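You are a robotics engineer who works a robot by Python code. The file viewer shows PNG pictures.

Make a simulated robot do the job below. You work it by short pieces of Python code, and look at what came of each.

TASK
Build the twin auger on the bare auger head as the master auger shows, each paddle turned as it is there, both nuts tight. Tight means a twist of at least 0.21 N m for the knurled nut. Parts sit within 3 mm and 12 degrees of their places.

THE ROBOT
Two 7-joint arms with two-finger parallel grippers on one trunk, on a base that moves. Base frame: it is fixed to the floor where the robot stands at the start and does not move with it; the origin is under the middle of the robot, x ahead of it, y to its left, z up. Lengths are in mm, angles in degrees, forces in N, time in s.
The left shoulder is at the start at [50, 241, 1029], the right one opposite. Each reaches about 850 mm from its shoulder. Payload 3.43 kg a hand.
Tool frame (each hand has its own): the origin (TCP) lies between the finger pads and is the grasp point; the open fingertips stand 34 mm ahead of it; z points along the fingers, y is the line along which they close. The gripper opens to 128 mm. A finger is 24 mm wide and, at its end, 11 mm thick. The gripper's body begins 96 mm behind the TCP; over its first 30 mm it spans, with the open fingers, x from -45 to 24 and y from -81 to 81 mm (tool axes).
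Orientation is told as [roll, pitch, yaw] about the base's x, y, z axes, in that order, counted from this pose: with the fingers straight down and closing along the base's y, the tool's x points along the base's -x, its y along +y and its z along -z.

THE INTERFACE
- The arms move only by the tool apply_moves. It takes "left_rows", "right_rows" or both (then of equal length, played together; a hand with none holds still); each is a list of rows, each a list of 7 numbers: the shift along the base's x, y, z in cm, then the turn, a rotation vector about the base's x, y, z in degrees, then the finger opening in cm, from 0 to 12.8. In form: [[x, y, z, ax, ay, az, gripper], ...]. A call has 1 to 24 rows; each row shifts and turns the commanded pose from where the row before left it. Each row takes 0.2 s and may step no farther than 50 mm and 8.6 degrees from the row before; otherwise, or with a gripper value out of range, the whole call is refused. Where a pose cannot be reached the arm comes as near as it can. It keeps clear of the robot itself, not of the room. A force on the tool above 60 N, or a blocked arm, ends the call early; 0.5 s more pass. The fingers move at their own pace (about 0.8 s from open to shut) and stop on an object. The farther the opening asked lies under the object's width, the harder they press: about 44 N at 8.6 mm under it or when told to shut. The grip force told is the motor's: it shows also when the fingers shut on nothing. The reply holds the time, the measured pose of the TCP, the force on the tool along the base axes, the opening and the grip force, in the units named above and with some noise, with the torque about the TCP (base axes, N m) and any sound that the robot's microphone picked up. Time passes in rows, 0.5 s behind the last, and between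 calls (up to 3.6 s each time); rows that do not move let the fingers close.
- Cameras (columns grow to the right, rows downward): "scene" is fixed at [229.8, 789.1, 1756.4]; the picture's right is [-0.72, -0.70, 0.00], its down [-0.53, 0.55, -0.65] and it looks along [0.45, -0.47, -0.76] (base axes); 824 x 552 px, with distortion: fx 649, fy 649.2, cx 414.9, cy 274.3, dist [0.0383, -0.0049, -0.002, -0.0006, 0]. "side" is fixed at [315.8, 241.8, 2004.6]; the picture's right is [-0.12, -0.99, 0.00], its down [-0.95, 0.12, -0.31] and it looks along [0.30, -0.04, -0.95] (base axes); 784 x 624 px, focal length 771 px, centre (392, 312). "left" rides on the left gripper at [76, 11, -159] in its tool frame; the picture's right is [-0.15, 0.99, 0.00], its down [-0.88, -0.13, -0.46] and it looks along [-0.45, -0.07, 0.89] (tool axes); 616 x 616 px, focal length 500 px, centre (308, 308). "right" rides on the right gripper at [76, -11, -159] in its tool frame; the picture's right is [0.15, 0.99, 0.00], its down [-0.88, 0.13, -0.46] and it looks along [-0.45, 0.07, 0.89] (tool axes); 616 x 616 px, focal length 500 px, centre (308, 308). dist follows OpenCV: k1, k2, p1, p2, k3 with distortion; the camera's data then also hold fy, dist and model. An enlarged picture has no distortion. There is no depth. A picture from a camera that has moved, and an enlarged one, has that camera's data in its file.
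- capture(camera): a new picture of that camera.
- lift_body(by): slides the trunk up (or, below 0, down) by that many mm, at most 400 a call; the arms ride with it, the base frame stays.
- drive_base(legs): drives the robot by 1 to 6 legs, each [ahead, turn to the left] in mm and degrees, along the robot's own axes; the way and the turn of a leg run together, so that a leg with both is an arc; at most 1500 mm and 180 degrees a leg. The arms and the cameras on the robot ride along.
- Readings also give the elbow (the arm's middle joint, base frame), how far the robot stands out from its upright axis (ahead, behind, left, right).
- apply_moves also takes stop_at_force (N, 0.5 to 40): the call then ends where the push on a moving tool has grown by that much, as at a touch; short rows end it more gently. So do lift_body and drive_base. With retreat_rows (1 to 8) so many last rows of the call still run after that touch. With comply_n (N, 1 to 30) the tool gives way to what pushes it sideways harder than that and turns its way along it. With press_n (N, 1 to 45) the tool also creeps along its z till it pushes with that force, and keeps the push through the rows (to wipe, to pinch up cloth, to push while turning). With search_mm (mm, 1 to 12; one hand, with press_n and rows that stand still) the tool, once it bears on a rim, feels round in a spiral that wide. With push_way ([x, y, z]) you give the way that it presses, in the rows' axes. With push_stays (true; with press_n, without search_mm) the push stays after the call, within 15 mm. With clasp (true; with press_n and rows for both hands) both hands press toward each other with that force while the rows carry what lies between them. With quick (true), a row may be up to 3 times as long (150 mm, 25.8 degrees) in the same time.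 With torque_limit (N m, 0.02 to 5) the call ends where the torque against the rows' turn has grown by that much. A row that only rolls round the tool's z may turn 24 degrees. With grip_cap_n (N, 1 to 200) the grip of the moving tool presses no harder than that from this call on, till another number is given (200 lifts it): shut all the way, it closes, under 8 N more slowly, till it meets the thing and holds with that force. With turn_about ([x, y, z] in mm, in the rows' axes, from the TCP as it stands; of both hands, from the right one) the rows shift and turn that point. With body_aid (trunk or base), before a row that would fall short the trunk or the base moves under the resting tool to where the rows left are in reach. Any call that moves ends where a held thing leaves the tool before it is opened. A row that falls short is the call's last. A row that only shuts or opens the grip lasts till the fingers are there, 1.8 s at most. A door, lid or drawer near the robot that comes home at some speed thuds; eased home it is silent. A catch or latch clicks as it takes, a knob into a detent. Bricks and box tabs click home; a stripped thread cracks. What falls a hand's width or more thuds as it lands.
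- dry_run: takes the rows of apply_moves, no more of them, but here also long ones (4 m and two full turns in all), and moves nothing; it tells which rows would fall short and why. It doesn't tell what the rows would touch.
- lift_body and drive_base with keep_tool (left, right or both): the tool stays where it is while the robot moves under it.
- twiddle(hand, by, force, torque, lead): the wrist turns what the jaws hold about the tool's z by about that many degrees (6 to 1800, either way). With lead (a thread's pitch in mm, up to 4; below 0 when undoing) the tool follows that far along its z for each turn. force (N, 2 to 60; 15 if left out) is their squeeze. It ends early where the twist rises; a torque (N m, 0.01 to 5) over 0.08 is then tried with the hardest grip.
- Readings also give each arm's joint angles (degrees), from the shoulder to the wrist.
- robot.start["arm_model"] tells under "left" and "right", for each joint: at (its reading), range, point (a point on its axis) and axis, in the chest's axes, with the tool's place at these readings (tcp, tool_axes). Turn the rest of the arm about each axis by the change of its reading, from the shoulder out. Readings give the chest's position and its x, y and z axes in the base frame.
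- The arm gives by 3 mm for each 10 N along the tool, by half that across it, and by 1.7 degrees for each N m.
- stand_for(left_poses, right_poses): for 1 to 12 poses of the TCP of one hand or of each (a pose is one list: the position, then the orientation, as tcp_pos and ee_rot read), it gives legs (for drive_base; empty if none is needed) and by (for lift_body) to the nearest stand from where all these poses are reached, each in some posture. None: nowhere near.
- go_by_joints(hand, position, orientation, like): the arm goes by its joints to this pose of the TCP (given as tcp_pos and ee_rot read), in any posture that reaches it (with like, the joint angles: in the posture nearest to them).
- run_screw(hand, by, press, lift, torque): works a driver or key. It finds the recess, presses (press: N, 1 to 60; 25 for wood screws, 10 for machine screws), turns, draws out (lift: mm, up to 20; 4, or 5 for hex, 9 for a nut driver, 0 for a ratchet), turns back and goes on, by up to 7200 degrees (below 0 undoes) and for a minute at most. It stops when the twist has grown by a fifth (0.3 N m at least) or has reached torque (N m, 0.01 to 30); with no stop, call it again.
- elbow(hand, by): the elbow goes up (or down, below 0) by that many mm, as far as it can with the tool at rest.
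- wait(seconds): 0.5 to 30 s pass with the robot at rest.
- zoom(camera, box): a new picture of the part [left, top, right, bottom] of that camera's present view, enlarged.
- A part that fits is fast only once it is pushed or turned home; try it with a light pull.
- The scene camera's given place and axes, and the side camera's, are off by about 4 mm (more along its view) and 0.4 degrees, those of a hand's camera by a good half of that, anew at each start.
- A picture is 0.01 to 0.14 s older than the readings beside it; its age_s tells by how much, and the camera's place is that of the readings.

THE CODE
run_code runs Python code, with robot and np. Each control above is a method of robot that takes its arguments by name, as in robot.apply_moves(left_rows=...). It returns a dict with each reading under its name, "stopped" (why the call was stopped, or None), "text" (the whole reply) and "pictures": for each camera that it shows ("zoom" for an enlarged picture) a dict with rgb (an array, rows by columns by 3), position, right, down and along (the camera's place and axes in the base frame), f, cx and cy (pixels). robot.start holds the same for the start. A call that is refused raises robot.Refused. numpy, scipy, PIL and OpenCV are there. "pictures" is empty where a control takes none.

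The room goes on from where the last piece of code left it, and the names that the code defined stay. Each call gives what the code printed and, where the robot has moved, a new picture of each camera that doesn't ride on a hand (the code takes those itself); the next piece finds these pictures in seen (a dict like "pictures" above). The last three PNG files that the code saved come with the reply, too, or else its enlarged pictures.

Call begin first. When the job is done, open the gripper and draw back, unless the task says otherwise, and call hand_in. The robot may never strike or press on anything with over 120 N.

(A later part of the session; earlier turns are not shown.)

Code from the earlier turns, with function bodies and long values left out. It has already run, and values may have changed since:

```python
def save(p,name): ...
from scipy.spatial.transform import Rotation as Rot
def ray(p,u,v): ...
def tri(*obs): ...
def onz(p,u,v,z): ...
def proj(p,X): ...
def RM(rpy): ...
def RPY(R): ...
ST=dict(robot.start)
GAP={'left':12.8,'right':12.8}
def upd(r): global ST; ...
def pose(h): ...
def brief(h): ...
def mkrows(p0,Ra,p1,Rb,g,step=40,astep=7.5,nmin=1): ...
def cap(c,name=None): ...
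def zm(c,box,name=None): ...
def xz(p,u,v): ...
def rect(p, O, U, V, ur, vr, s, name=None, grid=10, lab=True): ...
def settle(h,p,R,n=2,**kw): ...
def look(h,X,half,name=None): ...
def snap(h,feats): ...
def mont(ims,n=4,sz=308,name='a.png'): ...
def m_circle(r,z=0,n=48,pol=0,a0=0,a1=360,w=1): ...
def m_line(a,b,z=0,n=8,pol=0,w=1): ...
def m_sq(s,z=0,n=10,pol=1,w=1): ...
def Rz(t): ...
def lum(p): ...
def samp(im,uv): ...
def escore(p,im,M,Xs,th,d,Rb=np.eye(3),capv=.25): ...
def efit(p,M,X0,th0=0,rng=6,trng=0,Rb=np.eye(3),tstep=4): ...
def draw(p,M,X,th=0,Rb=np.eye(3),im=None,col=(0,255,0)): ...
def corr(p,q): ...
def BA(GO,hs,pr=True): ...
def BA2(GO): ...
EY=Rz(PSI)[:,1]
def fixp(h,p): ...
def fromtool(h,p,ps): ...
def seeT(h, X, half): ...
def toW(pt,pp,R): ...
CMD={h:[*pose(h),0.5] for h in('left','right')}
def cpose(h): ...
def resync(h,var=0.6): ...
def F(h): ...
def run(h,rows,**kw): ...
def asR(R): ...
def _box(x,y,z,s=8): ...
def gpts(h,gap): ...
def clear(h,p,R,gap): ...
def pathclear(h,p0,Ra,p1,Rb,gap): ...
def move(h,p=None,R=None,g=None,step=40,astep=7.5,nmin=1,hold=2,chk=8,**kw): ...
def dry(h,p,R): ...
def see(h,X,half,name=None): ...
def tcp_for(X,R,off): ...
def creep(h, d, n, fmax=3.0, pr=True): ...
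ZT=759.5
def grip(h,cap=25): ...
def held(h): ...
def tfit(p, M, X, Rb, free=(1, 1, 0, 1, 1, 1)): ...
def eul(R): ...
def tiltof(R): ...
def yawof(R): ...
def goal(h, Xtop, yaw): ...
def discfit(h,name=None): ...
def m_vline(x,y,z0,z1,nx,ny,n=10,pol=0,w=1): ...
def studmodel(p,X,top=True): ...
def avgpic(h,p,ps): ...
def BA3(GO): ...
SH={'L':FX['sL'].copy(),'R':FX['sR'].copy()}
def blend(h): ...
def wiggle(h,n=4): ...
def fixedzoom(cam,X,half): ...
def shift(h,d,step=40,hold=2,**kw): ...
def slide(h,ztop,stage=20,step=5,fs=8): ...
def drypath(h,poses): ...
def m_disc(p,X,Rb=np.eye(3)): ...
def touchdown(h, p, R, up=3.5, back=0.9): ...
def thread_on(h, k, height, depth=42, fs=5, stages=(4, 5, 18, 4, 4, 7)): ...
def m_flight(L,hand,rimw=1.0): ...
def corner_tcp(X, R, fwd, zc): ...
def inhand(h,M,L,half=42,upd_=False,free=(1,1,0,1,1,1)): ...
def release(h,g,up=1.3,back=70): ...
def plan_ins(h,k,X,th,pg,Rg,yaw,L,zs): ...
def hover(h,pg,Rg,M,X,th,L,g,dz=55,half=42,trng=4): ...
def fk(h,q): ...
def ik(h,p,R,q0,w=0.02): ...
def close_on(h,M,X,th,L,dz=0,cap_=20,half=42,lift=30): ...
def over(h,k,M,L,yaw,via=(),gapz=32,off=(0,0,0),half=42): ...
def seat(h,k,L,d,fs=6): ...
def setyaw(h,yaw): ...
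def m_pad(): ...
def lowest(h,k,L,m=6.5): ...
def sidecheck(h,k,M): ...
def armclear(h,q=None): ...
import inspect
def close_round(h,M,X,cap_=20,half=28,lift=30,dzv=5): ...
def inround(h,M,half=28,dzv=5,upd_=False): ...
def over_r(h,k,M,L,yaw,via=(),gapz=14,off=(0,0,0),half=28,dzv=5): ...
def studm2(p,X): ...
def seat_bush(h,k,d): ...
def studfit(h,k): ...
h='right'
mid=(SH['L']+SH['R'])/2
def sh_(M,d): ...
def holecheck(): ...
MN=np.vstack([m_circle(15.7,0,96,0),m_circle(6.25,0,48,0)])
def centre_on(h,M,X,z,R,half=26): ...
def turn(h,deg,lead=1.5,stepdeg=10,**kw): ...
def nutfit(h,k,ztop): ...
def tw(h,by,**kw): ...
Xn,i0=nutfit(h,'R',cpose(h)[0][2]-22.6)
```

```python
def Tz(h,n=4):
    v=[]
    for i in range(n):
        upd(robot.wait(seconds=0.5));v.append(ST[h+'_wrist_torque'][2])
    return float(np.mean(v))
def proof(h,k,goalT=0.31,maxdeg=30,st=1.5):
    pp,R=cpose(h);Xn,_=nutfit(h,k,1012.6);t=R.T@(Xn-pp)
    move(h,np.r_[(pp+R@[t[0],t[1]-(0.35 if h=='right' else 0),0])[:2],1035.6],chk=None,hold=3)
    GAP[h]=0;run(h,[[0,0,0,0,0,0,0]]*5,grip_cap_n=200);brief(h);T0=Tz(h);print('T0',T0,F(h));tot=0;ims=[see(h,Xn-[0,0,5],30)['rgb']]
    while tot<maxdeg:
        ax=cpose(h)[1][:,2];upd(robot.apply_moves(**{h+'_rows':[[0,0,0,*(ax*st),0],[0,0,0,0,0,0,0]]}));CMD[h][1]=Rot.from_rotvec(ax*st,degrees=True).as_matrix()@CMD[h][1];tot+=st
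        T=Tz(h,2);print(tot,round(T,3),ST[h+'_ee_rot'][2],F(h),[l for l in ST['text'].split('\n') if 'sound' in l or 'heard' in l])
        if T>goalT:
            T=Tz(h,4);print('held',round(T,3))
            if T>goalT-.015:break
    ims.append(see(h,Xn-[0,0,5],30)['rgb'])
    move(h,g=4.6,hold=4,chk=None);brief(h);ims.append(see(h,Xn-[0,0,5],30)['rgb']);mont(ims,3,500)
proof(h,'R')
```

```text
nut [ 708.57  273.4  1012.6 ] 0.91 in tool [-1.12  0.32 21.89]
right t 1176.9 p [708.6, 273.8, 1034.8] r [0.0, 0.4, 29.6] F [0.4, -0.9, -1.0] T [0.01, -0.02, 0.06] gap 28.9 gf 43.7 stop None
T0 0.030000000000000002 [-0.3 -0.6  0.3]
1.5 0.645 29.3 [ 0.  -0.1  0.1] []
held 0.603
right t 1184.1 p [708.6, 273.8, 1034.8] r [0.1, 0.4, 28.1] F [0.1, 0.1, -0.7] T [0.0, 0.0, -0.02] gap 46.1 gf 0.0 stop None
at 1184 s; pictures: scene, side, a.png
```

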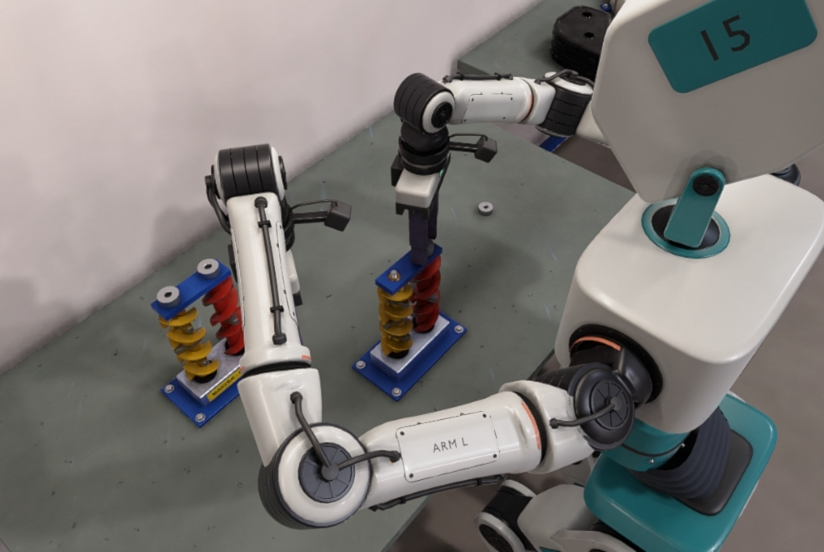

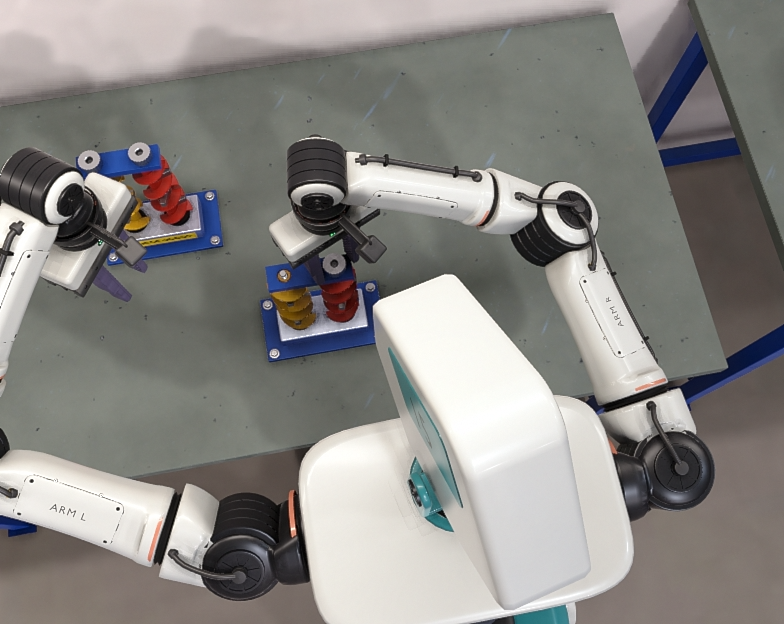

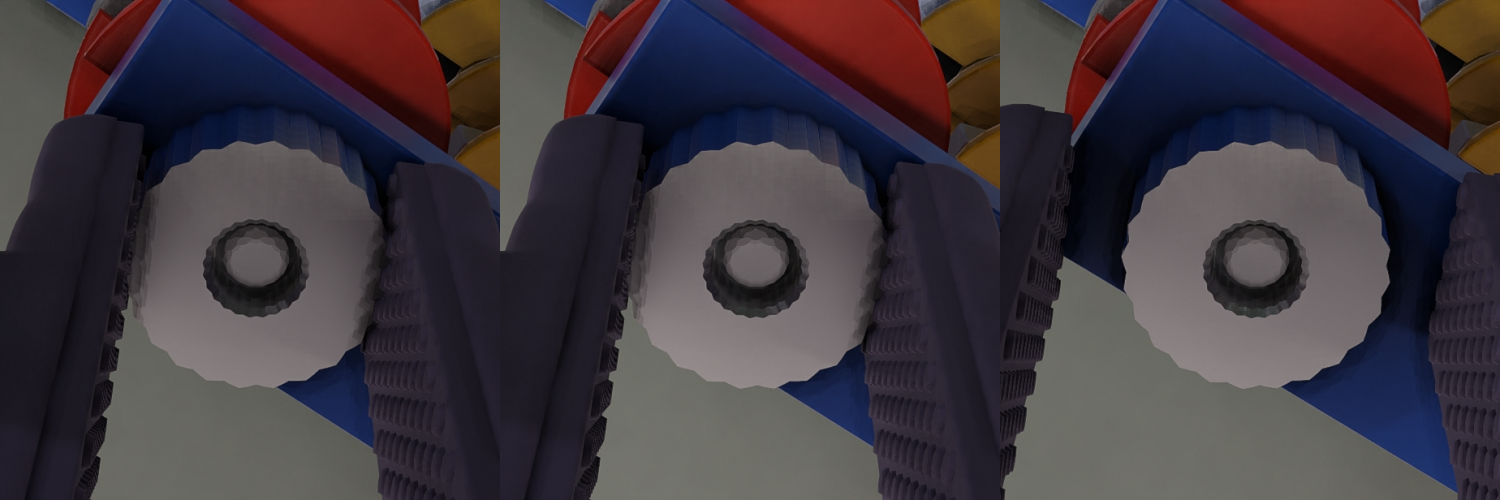

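```python
shift(h,[0,0,50],step=12,stop_at_force=6);brief(h)
Rg=RM([0,0,93.5])
move(h,[760,100,1080],Rg,step=35)
move(h,[840,-60,880],Rg,g=4.4,step=35);move(h,[842.5,-67,850],Rg);brief(h);print(ST['right_joint angles'],ST['right_elbow'])
Xn=np.array([842.5,-67,773.5]);p=see(h,Xn-[0,0,5],28);X1,_,s=efit(p,MN,Xn,0,5);print(X1,s)
mont([cap(h)['rgb'],draw(p,MN,X1)],2,616)
for z in (1060,1045,1034):
    print(z,drypath(h,[([800,0,1070],Rg),([SH['L'][0],SH['L'][1],1070],Rg),([SH['L'][0],SH['L'][1],z],Rg)])[:600])
```

```text
right t 1186.7 p [708.1, 272.8, 1084.4] r [0.1, 0.4, 28.1] F [0.7, 0.1, 0.3] T [-0.01, -0.01, -0.02] gap 46.1 gf 0.0 stop None
right t 1191.9 p [842.4, -68.3, 850.6] r [0.4, 0.0, 93.4] F [0.1, 0.3, 0.4] T [-0.02, 0.03, -0.05] gap 44.2 gf 0.0 stop None
[94.4, 44.1, -100.7, 87.0, 93.9, -82.8, -47.9] [622.4, -266.7, 1124.6]
[842.24 -66.33 773.5 ] 0.9957907731016655
1060 right hand would fall short: row 2, 3 (row 2: the arm would meet the robot's body; short by 26.0 mm and 0.0 degrees; no clear posture reaches the last pose from here; it does with the tool turned by [10.0, 11.0, 0.0] degrees about the base axes; with body_aid the robot looks for a place from which the rows are in reach)
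1045 right hand would fall short: row 2, 3 (row 2: the arm would meet the robot's body; short by 26.0 mm and 0.0 degrees; the last pose is in reach with the trunk moved by 100.0 mm; with body_aid the robot looks for a place from which the rows are in reach)
1034 right hand would fall short: row 2, 3 (row 2: the arm would meet the robot's body; short by 26.0 mm and 0.0 degrees; the last pose is in reach with the trunk moved by 100.0 mm; with body_aid the robot looks for a place from which the rows are in reach)
at 1192 s; pictures: scene, side, a.png
```

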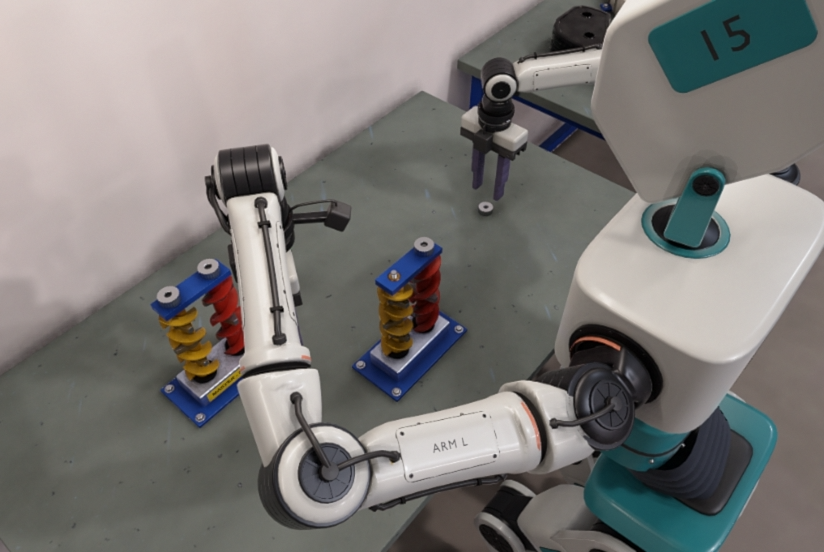

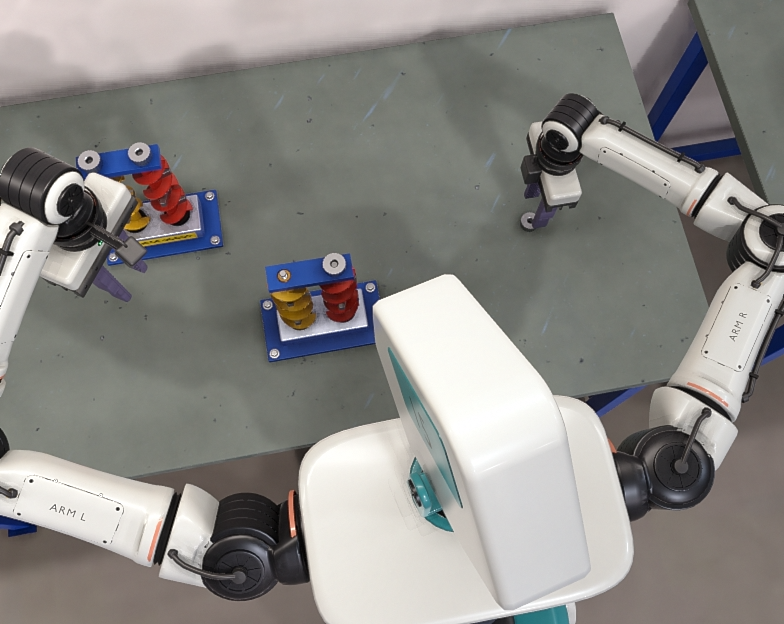

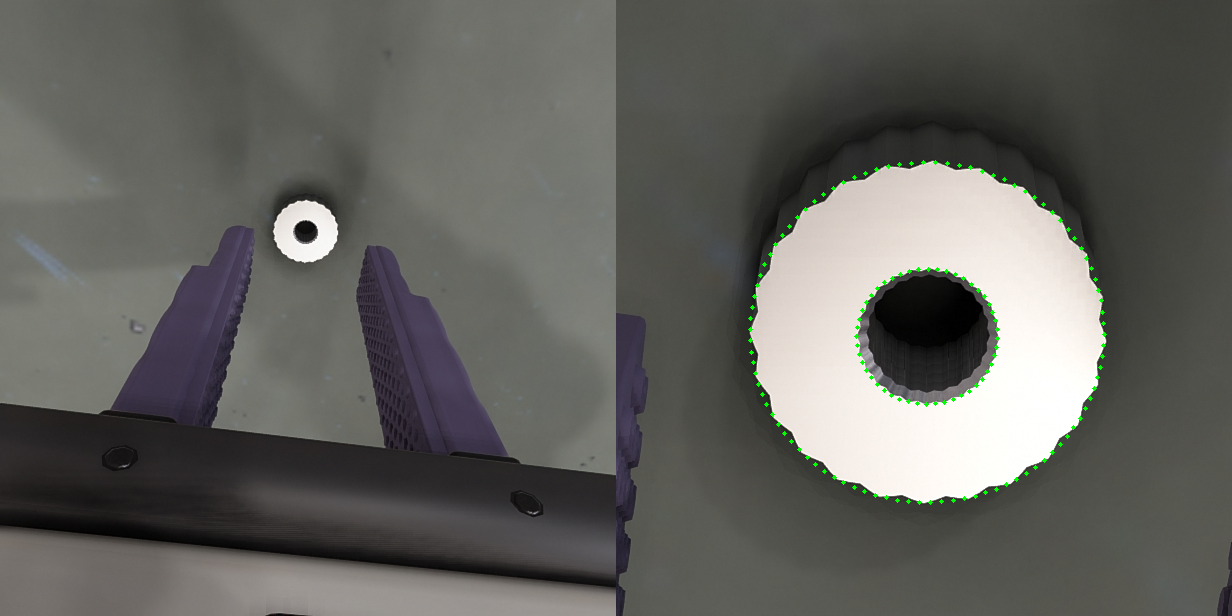

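```python
move(h,[X1[0],X1[1],ZT+3+34+14],Rg,step=15,chk=None,stop_at_force=6);brief(h)
p=see(h,X1-[0,0,5],26)
bo=max([(efit(p,m_circle(r,0,96,-1),X1,0,2)[::2]+(r,)) for r in np.arange(14.8,16.2,.2)],key=lambda t:t[1]);print(bo)
X2=bo[0];i0=draw(p,np.vstack([MN,m_circle(15.7,-14,96,0)]),X2);mont([p['rgb'],i0],2,616)
```

```text
right t 1194.0 p [841.3, -67.6, 811.9] r [-0.2, 0.0, 93.5] F [0.3, 0.6, -0.6] T [0.02, 0.01, 0.0] gap 44.2 gf 0.1 stop None
(array([841.32, -66.5 , 773.5 ]), np.float64(0.9990278906219627), np.float64(15.599999999999998))
at 1194 s; pictures: scene, side, a.png
```

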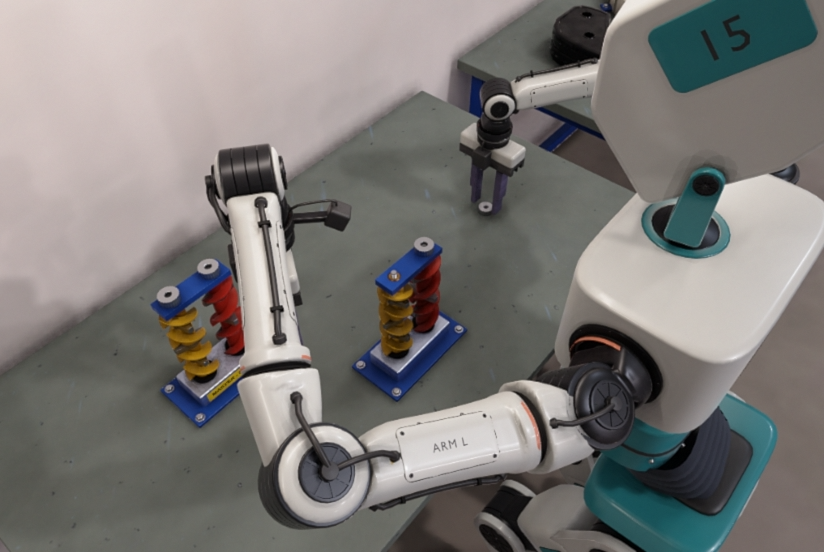

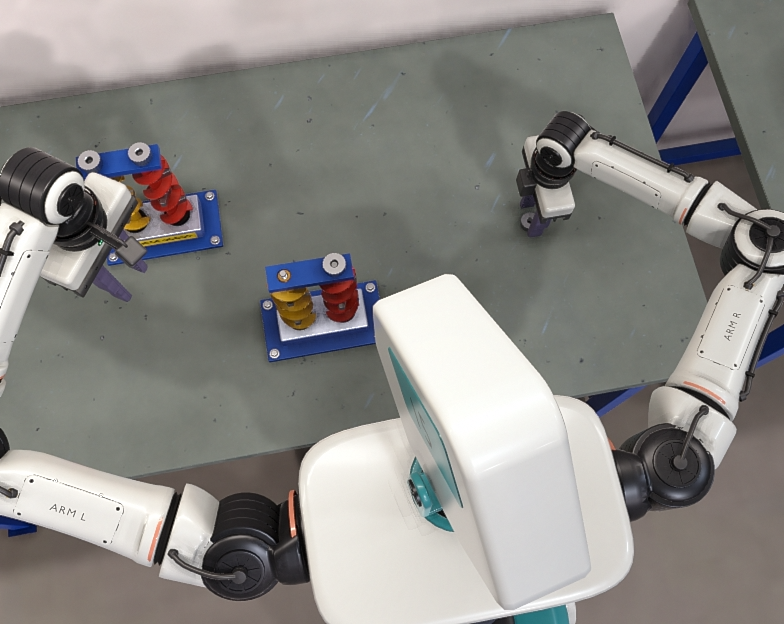

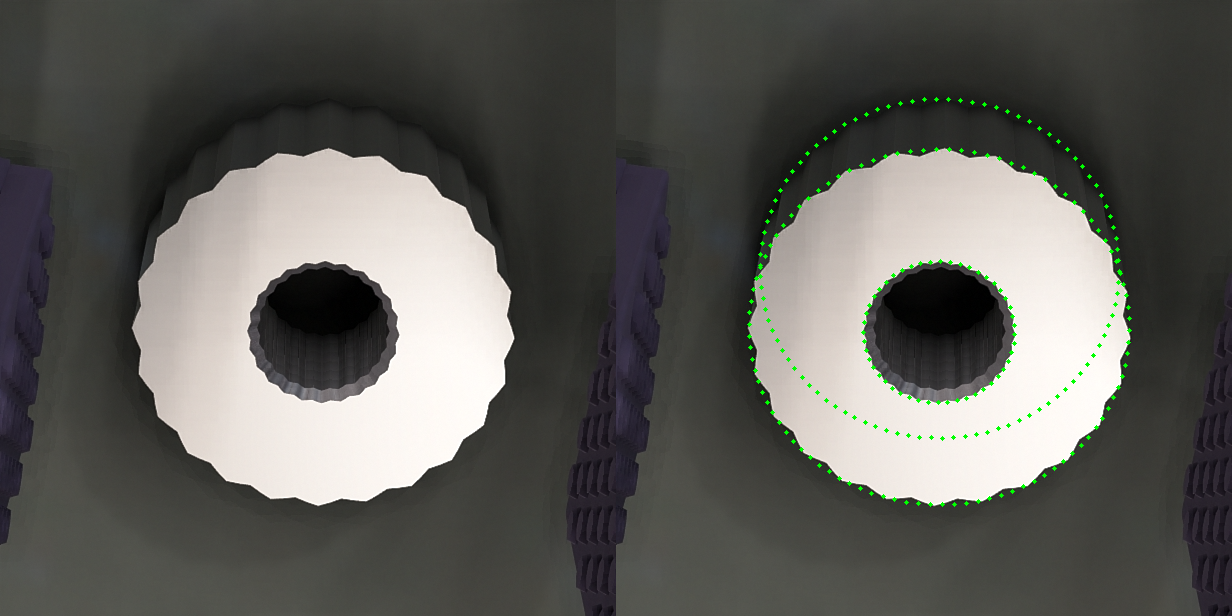

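```python
Xn=centre_on(h,MN,X2,ZT+3+34,Rg)
if Xn is not None: close_round(h,MN,Xn,20,26)
pp=cpose(h)[0];spot=mid+EY*4
pt,Rt=goal(h,np.r_[spot[:2],998.5+14+14],0);print(pt)
print(drypath(h,[([pp[0]-30,pp[1],1070],Rt),([pt[0],pt[1]-60,1070],Rt),([pt[0],pt[1],1070],Rt),(pt-[0,0,16],Rt)]))
```

```text
right t 1195.5 p [840.9, -65.4, 798.0] r [-0.2, 0.0, 93.5] F [-1.0, 0.7, -0.4] T [0.03, 0.01, 0.02] gap 44.2 gf 0.0 stop None
in tool [ 0.81 -0.63 23.32] 1.0
in tool [ 0.01  0.05 23.51] 1.0
before [841.83 -66.99 773.5 ] 1.0
right t 1198.1 p [841.6, -66.8, 797.6] r [0.0, -0.4, 93.4] F [0.8, 0.5, 0.4] T [-0.01, 0.0, -0.01] gap 28.5 gf 17.6 stop None
after  [841.29 -66.88 773.5 ] 0.88
hold [ 0.04  0.48 23.63]
in hand: d [ 0.1  -0.08 -0.  ] 0.89 | free d [ 0.11 -0.   -0.  ] tilt [0.02 1.55] 0.63
right t 1199.2 p [841.9, -67.5, 826.9] r [0.0, -0.4, 93.4] F [1.0, 0.1, 0.0] T [0.0, -0.05, 0.0] gap 28.5 gf 16.5 stop None
[ 706.8   313.2  1050.13]
every row is in reach
at 1199 s; pictures: scene, side, a.png
```

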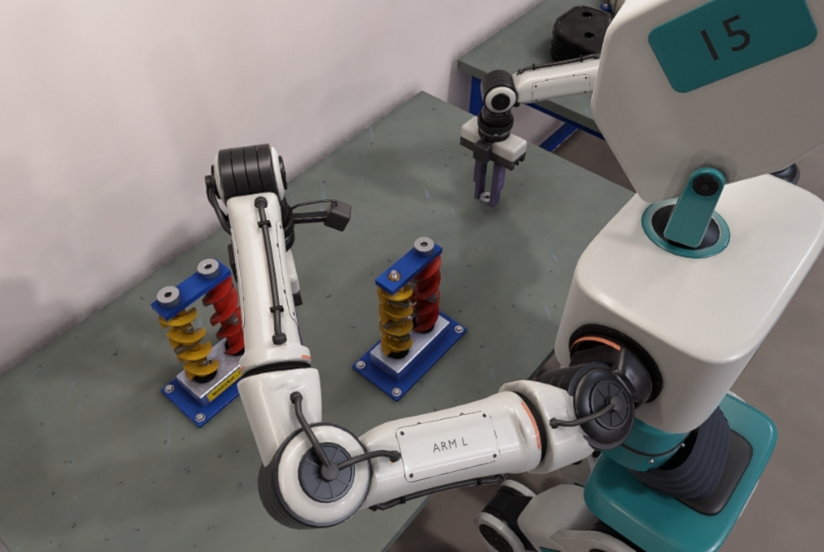

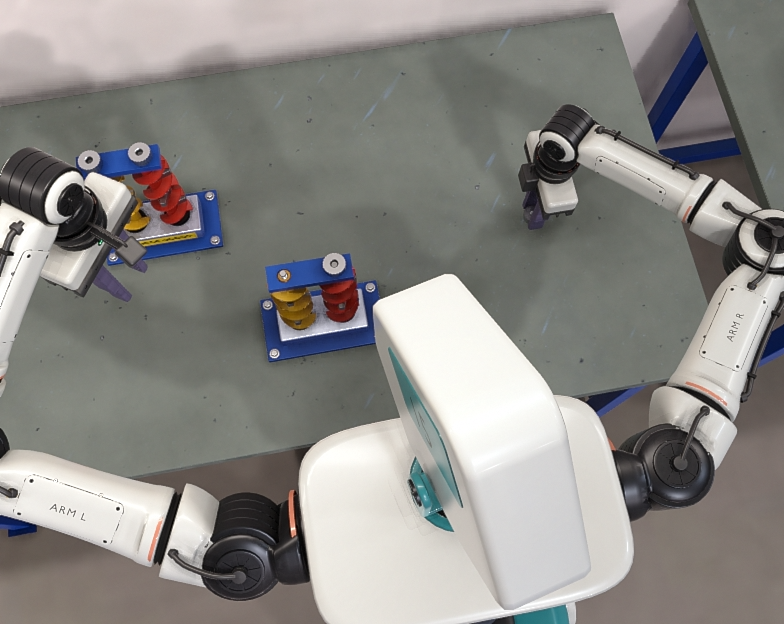

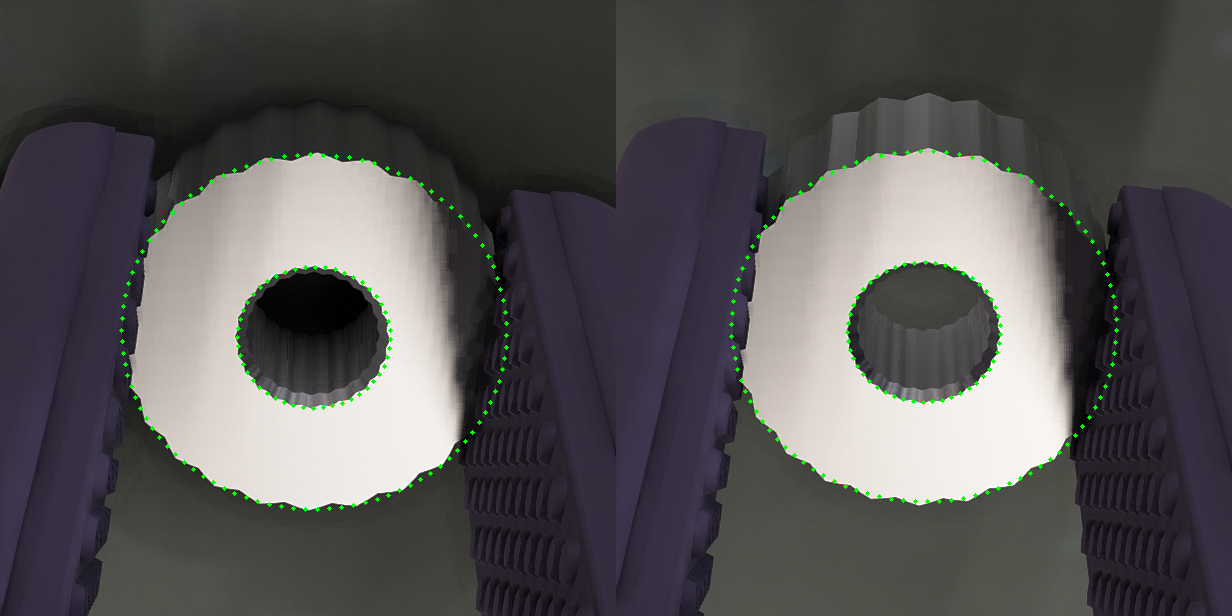

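```python
move(h,[pp[0]-30,pp[1],1075],Rt,step=35)
move(h,[pt[0],pt[1]-90,1075],Rt,step=35);move(h,[pt[0],pt[1],1070],Rt,step=25);brief(h)
move(h,pt,Rt,step=8,chk=None,stop_at_force=4);brief(h)
Xr,i1=nutfit(h,'R',1012.6)
want=Xr+EY*40;d=held(h)[0]-want;print(d)
shift(h,[-d[0],-d[1],0]);shift(h,[0,0,-11],step=3,stop_at_force=4)
o=creep(h,[0,0,-1.0],7,2.5,True);print('nut bottom',held(h)[0][2]-14+o[-1][1][2]*.3)
p=see(h,held(h)[0]-EY*10,55);mont([cap(h)['rgb'],p['rgb']],2,616)
```

```text
right t 1205.2 p [707.5, 314.4, 1069.1] r [-0.1, 0.0, 93.4] F [-0.6, 0.1, -0.7] T [-0.01, 0.0, 0.0] gap 28.5 gf 17.4 stop None
right t 1206.5 p [708.8, 312.5, 1049.5] r [0.3, -0.6, 93.4] F [-1.2, -0.9, -1.1] T [0.0, 0.01, 0.0] gap 28.5 gf 17.1 stop None
nut [ 707.55  272.57 1012.6 ] 0.85 in tool [40.79  1.92 37.02]
[ 1.52  0.72 13.77]
[ 706.07  312.15 1038.41] [706.5, 311.9, 1038.8] [-0.6 -0.9  0.7]
[ 705.91  312.47 1037.51] [705.3, 313.7, 1037.9] [-0.6 -0.4  1.8]
[ 706.04  312.33 1036.49] [706.5, 311.8, 1036.4] [ 0.7 -0.5  0.8]
[ 706.13  312.28 1035.49] [706.5, 312.1, 1035.5] [ 0.2 -0.5  1. ]
[ 706.13  312.28 1034.49] [706.5, 312.1, 1035.4] [-0.4 -1.1  4.1]
nut bottom 998.0958129311134
at 1213 s; pictures: scene, side, a.png
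```

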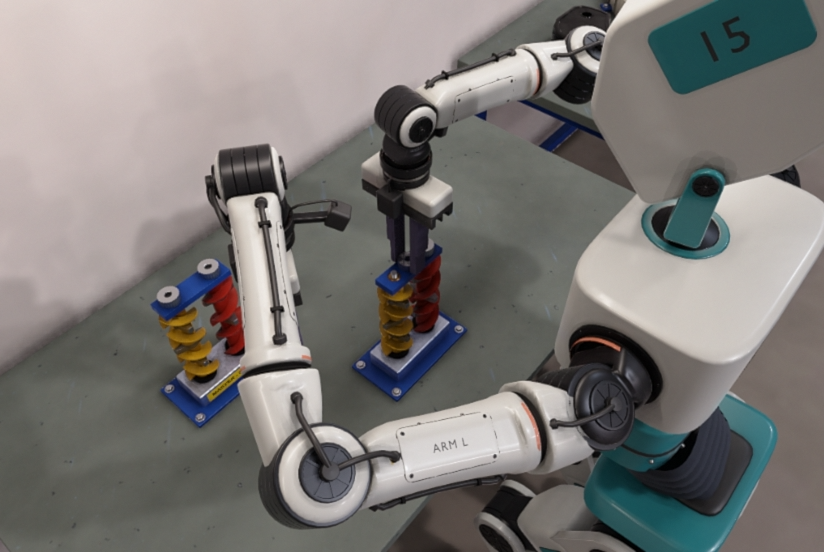

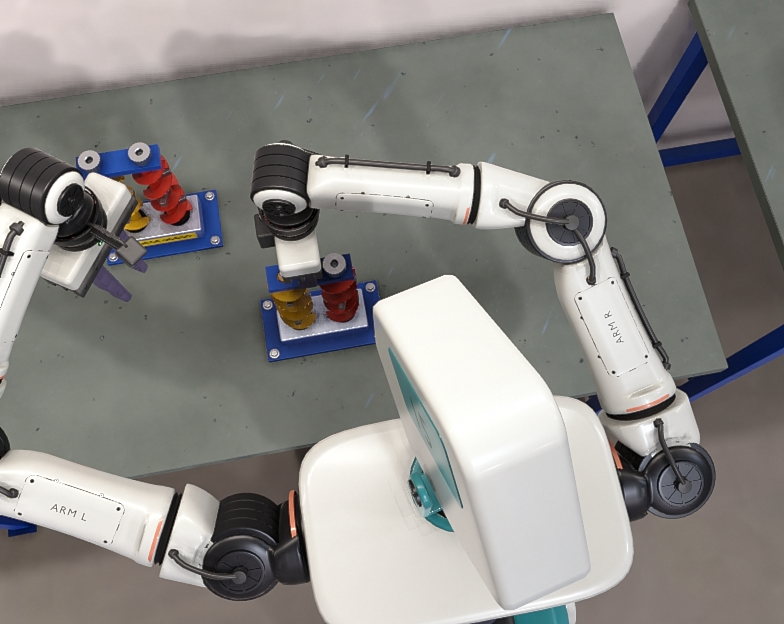

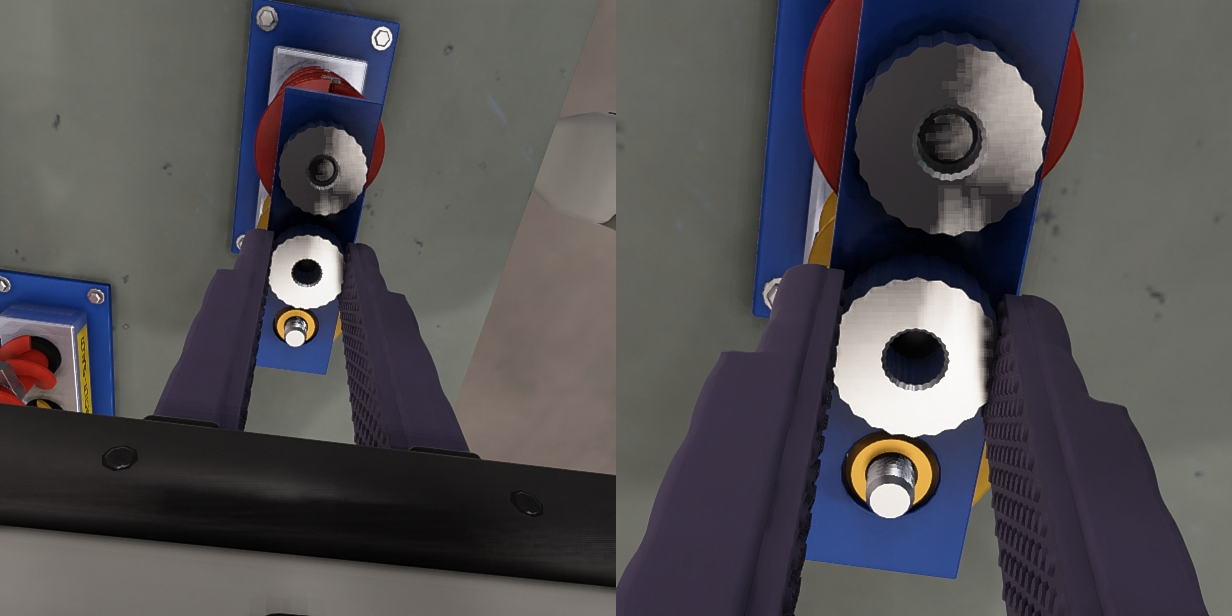

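```python
Xn=held(h)[0];Xn[2]=1012.2
release('right',4.4,up=1.0,back=40)
move('right',[700,150,1085],step=30);move('right',[690,-60,1060],RM([0,0,60]),step=35)
h='left';Rg=RM([0,0,93])
move(h,[705,420,1085],Rg,g=4.4,step=30);move(h,[Xn[0],Xn[1],1075],Rg,step=25);move(h,[Xn[0],Xn[1],1056],Rg,step=8,chk=None,stop_at_force=5);brief(h);print(ST['left_joint angles'])
p=see(h,Xn-[0,0,5],28);X1,_,s=efit(p,MN,Xn,0,4);print(X1,s)
mont([cap(h)['rgb'],draw(p,MN,X1)],2,616)
```

```text
right t 1214.7 p [706.5, 312.1, 1035.5] r [0.3, -0.6, 93.4] F [0.0, -0.6, 0.4] T [-0.03, -0.01, 0.02] gap 44.5 gf 0.0 stop None
right t 1217.2 p [706.0, 314.0, 1082.3] r [0.3, -0.6, 93.4] F [-0.3, 0.4, 0.1] T [-0.02, -0.03, -0.03] gap 44.5 gf 0.1 stop None
left t 1225.3 p [706.8, 311.7, 1056.1] r [0.2, 0.0, 93.0] F [-0.8, 0.7, 0.3] T [0.0, 0.03, -0.01] gap 44.3 gf 0.0 stop None
[122.7, 34.4, -96.8, 102.6, 119.0, -96.0, 157.8]
[ 705.59  312.25 1012.2 ] 0.8573091833169073
at 1225 s; pictures: scene, side, a.png
```

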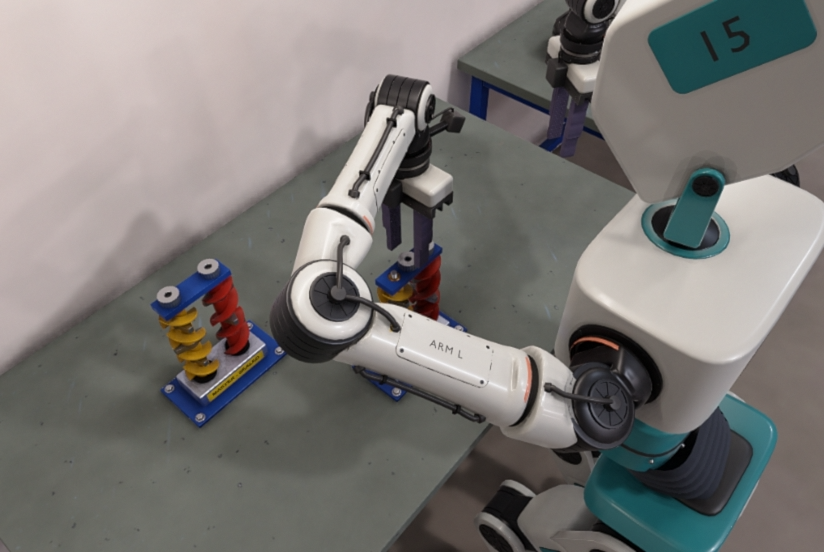

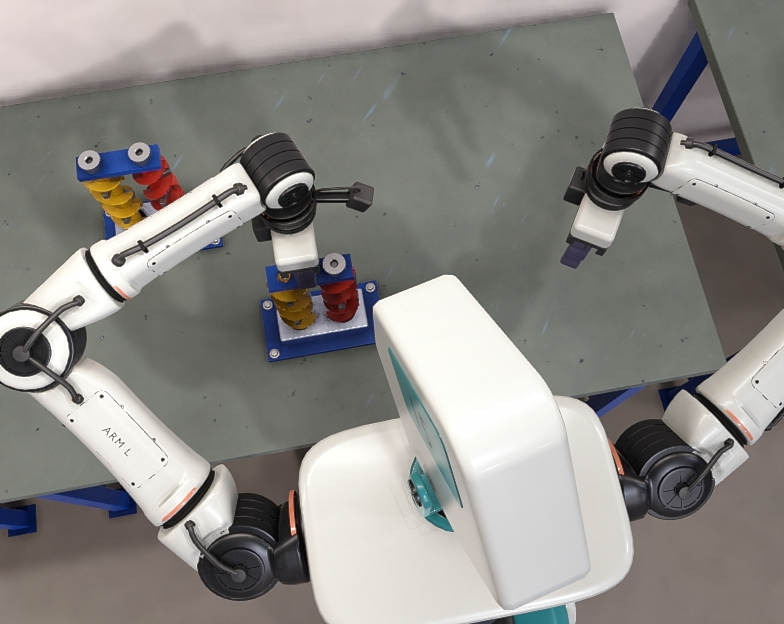

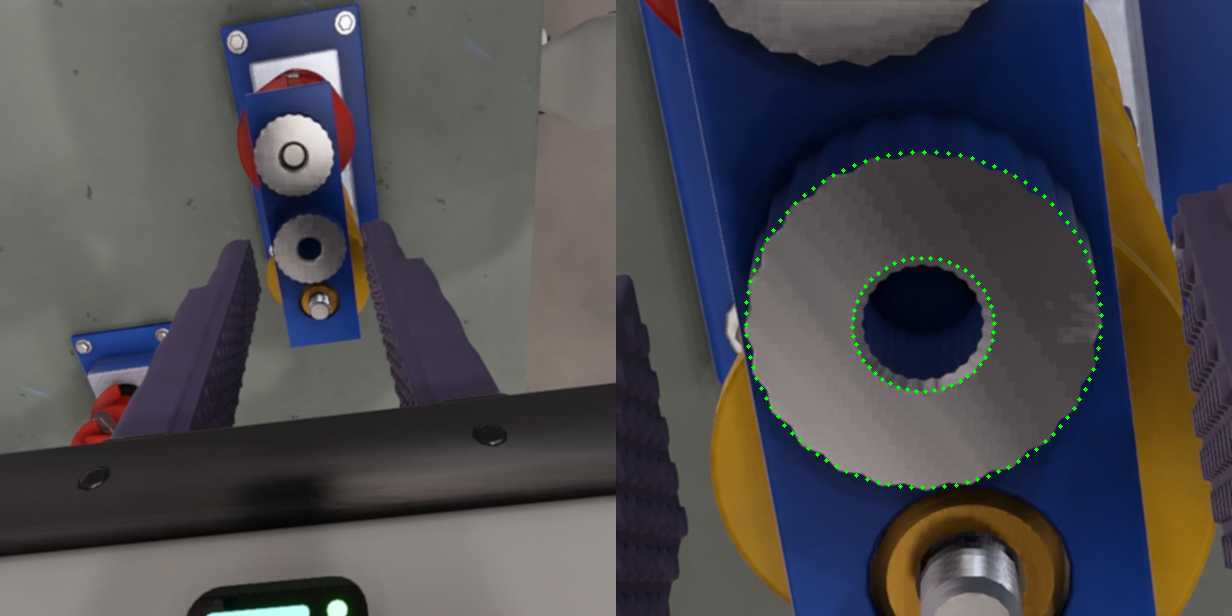

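```python
Xn=centre_on(h,MN,X1,998.2+3+34,Rg)
if Xn is not None:
    close_round(h,MN,Xn,20,26,lift=24)
    d=over_r(h,'L',MN,14,0,gapz=12,off=EY*24,half=26)
```

```text
left t 1227.1 p [703.5, 312.4, 1035.1] r [-0.2, 0.4, 93.0] F [-0.4, 0.5, 0.2] T [-0.04, -0.01, 0.04] gap 44.3 gf 0.1 stop None
in tool [ 0.06 -0.76 22.98] 0.82
in tool [ 0.1   0.67 23.09] 0.82
before [ 706.57  312.15 1012.2 ] 0.8
left t 1230.5 p [705.9, 312.6, 1035.6] r [-0.2, 0.3, 93.0] F [-0.1, 0.6, -0.3] T [0.01, -0.01, 0.03] gap 28.1 gf 17.0 stop None
after  [ 705.77  312.15 1012.2 ] 0.74
hold [ 0.08  0.02 23.17]
in hand: d [-0.04  0.01 -0.  ] 0.59 | free d [0.   0.36 0.01] tilt [-0.07  3.73] 0.29
left t 1231.6 p [704.1, 313.2, 1058.8] r [-0.3, 0.3, 93.0] F [-1.0, -1.0, -1.2] T [0.02, 0.02, 0.03] gap 28.1 gf 17.0 stop None
goal [ 702.82  369.43 1057.43] [-0.2   0.32 93.  ]
left t 1233.3 p [702.7, 369.4, 1057.5] r [-0.2, 0.4, 93.0] F [0.3, 0.4, -0.3] T [0.02, -0.03, -0.02] gap 28.1 gf 16.9 stop None
[123.8, 43.9, -97.6, 105.6, 117.7, -98.4, 152.1] [532.4, 613.5, 1241.6]
in hand: d [-0.04  0.01 -0.  ] 0.64 | free d [ 0.    0.06 -0.  ] tilt [-0.06  1.35] 0.32
stud L [-0.39 -2.88  0.  ] 0.72
diff [-1.03 26.56 26.12] tilt [-0.    0.06]
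at 1236 s; pictures: scene, side, a.png
```

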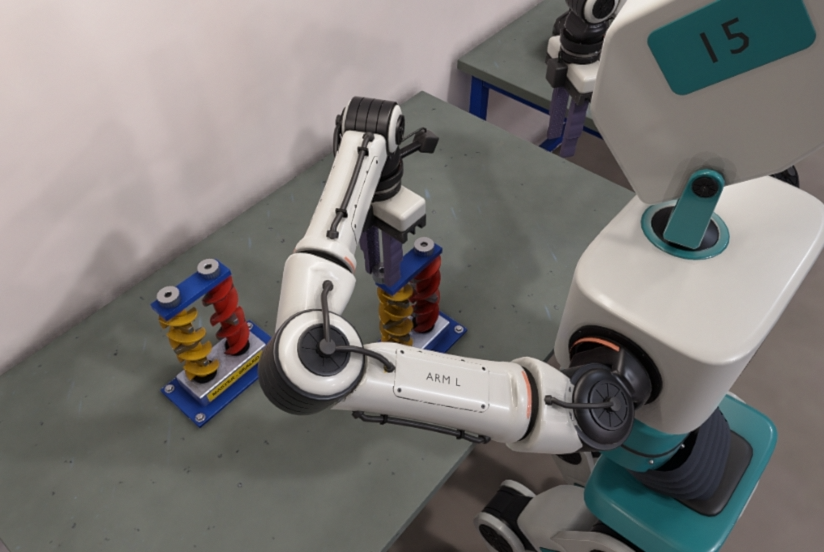

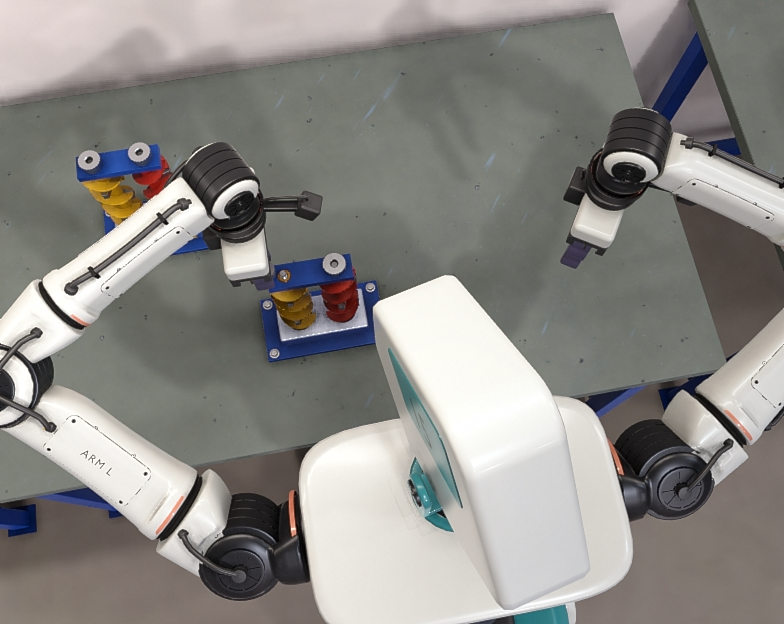

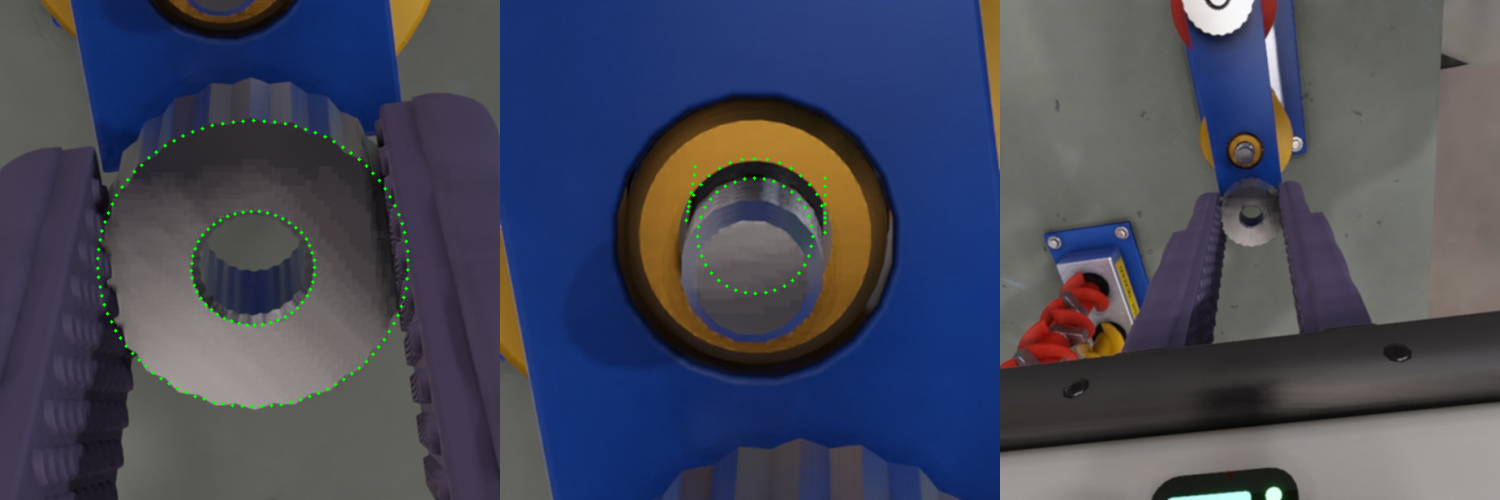

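```python
p=see(h,SH['L']-[0,0,3],14);M=m_circle(3.95,0,48,0)
Xs,_,s=efit(p,M,SH['L']+[-.3,0,0],0,1.0);print(Xs-SH['L'],s)
Mb=np.vstack([m_circle(8.35,-9.5,48,0)]);Xb,_,s=efit(p,Mb,SH['L'],0,2);print('bush',Xb-SH['L'],s)
mont([draw(p,np.vstack([M,m_circle(4.95,-1.8,48,0)]),Xs),draw(p,Mb,Xb)],2,616)
d=held(h)[0]-Xs;print(d)
```

```text
[-0.02 -4.1   0.  ] 0.4216905719416763
bush [-0.01 -0.58  0.  ] 0.9883308844532349
[-1.4  27.79 26.12]
at 1236 s; pictures: a.png
```

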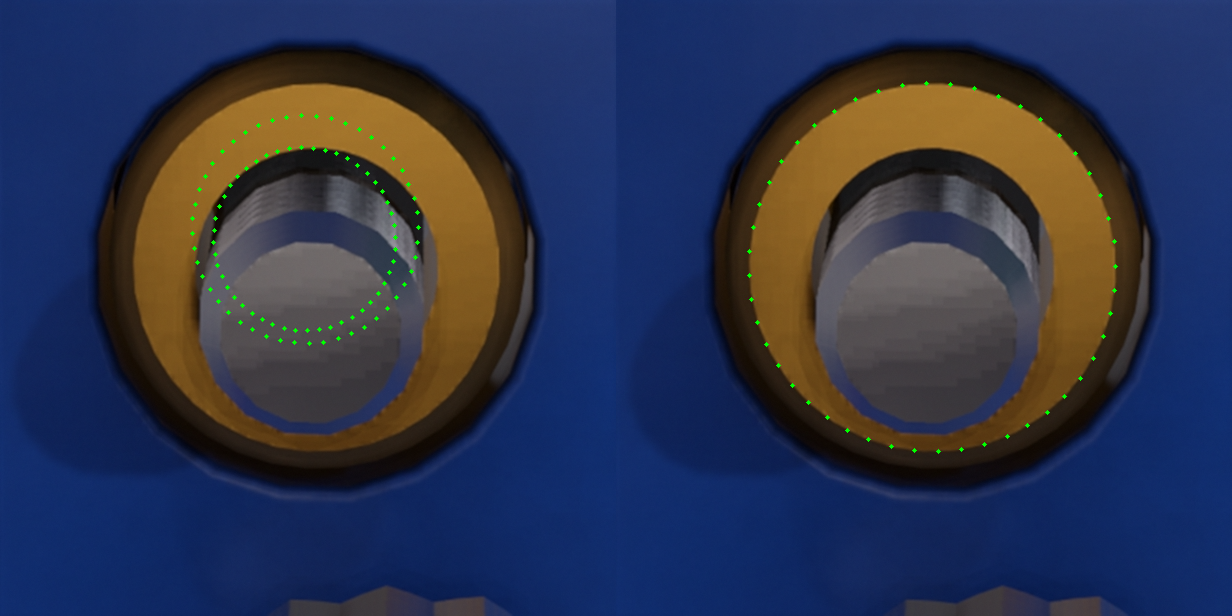

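```python
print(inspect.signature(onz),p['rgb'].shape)
sc=p['rgb'].shape[0]/616
Xs=onz(p,310.5*sc,332.5*sc,SH['L'][2]);print(Xs-SH['L'])
mont([draw(p,np.vstack([M,m_circle(4.95,-1.8,48,0)]),Xs)],1,616)
d=held(h)[0]-Xs;print(d)
```

```text
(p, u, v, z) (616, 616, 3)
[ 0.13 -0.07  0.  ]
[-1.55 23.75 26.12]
at 1236 s; pictures: a.png
```

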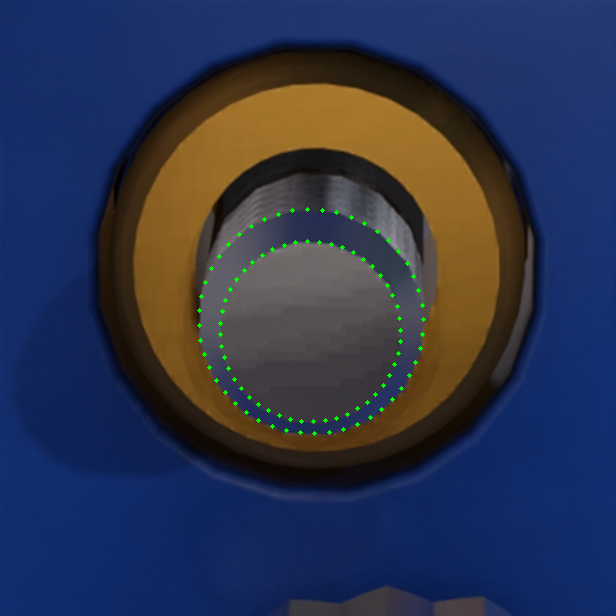

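```python
shift(h,[-d[0],-d[1],0],step=10)
shift(h,[0,0,SH['L'][2]+14+2.0-held(h)[0][2]],step=3,stop_at_force=4);print(held(h)[0])
o=creep(h,[0,0,-1.0],10,2.5,True);print('nut bottom below tip',SH['L'][2]-(held(h)[0][2]-14)-o[-1][1][2]*.3)
p=see(h,held(h)[0]-[0,0,5],30);mont([cap(h)['rgb'],p['rgb']],2,616)
pp,R=cpose(h);print(drypath(h,[(pp,Rz(-120)@R),(pp,Rz(-240)@R)]))
```

```text
[ 704.07  345.21 1024.  ]
[ 703.82  345.45 1046.17] [703.2, 345.6, 1046.2] [0.2 1.  0.4]
[ 703.86  345.72 1045.42] [704.0, 346.7, 1046.3] [0.6 0.1 0.3]
[ 703.87  345.53 1044.27] [703.9, 344.8, 1043.7] [ 1.3 -0.4 -0.3]
[ 703.92  345.42 1043.21] [704.1, 345.0, 1043.0] [0.3 0.2 0.2]
[ 703.92  345.42 1042.21] [703.8, 345.0, 1041.8] [-0.9  0.  -2. ]
[ 703.89  345.33 1041.33] [703.8, 345.0, 1041.8] [0.6 1.3 2.9]
nut bottom below tip 3.2250124693883935
every row is in reach
at 1243 s; pictures: scene, side, a.png
```

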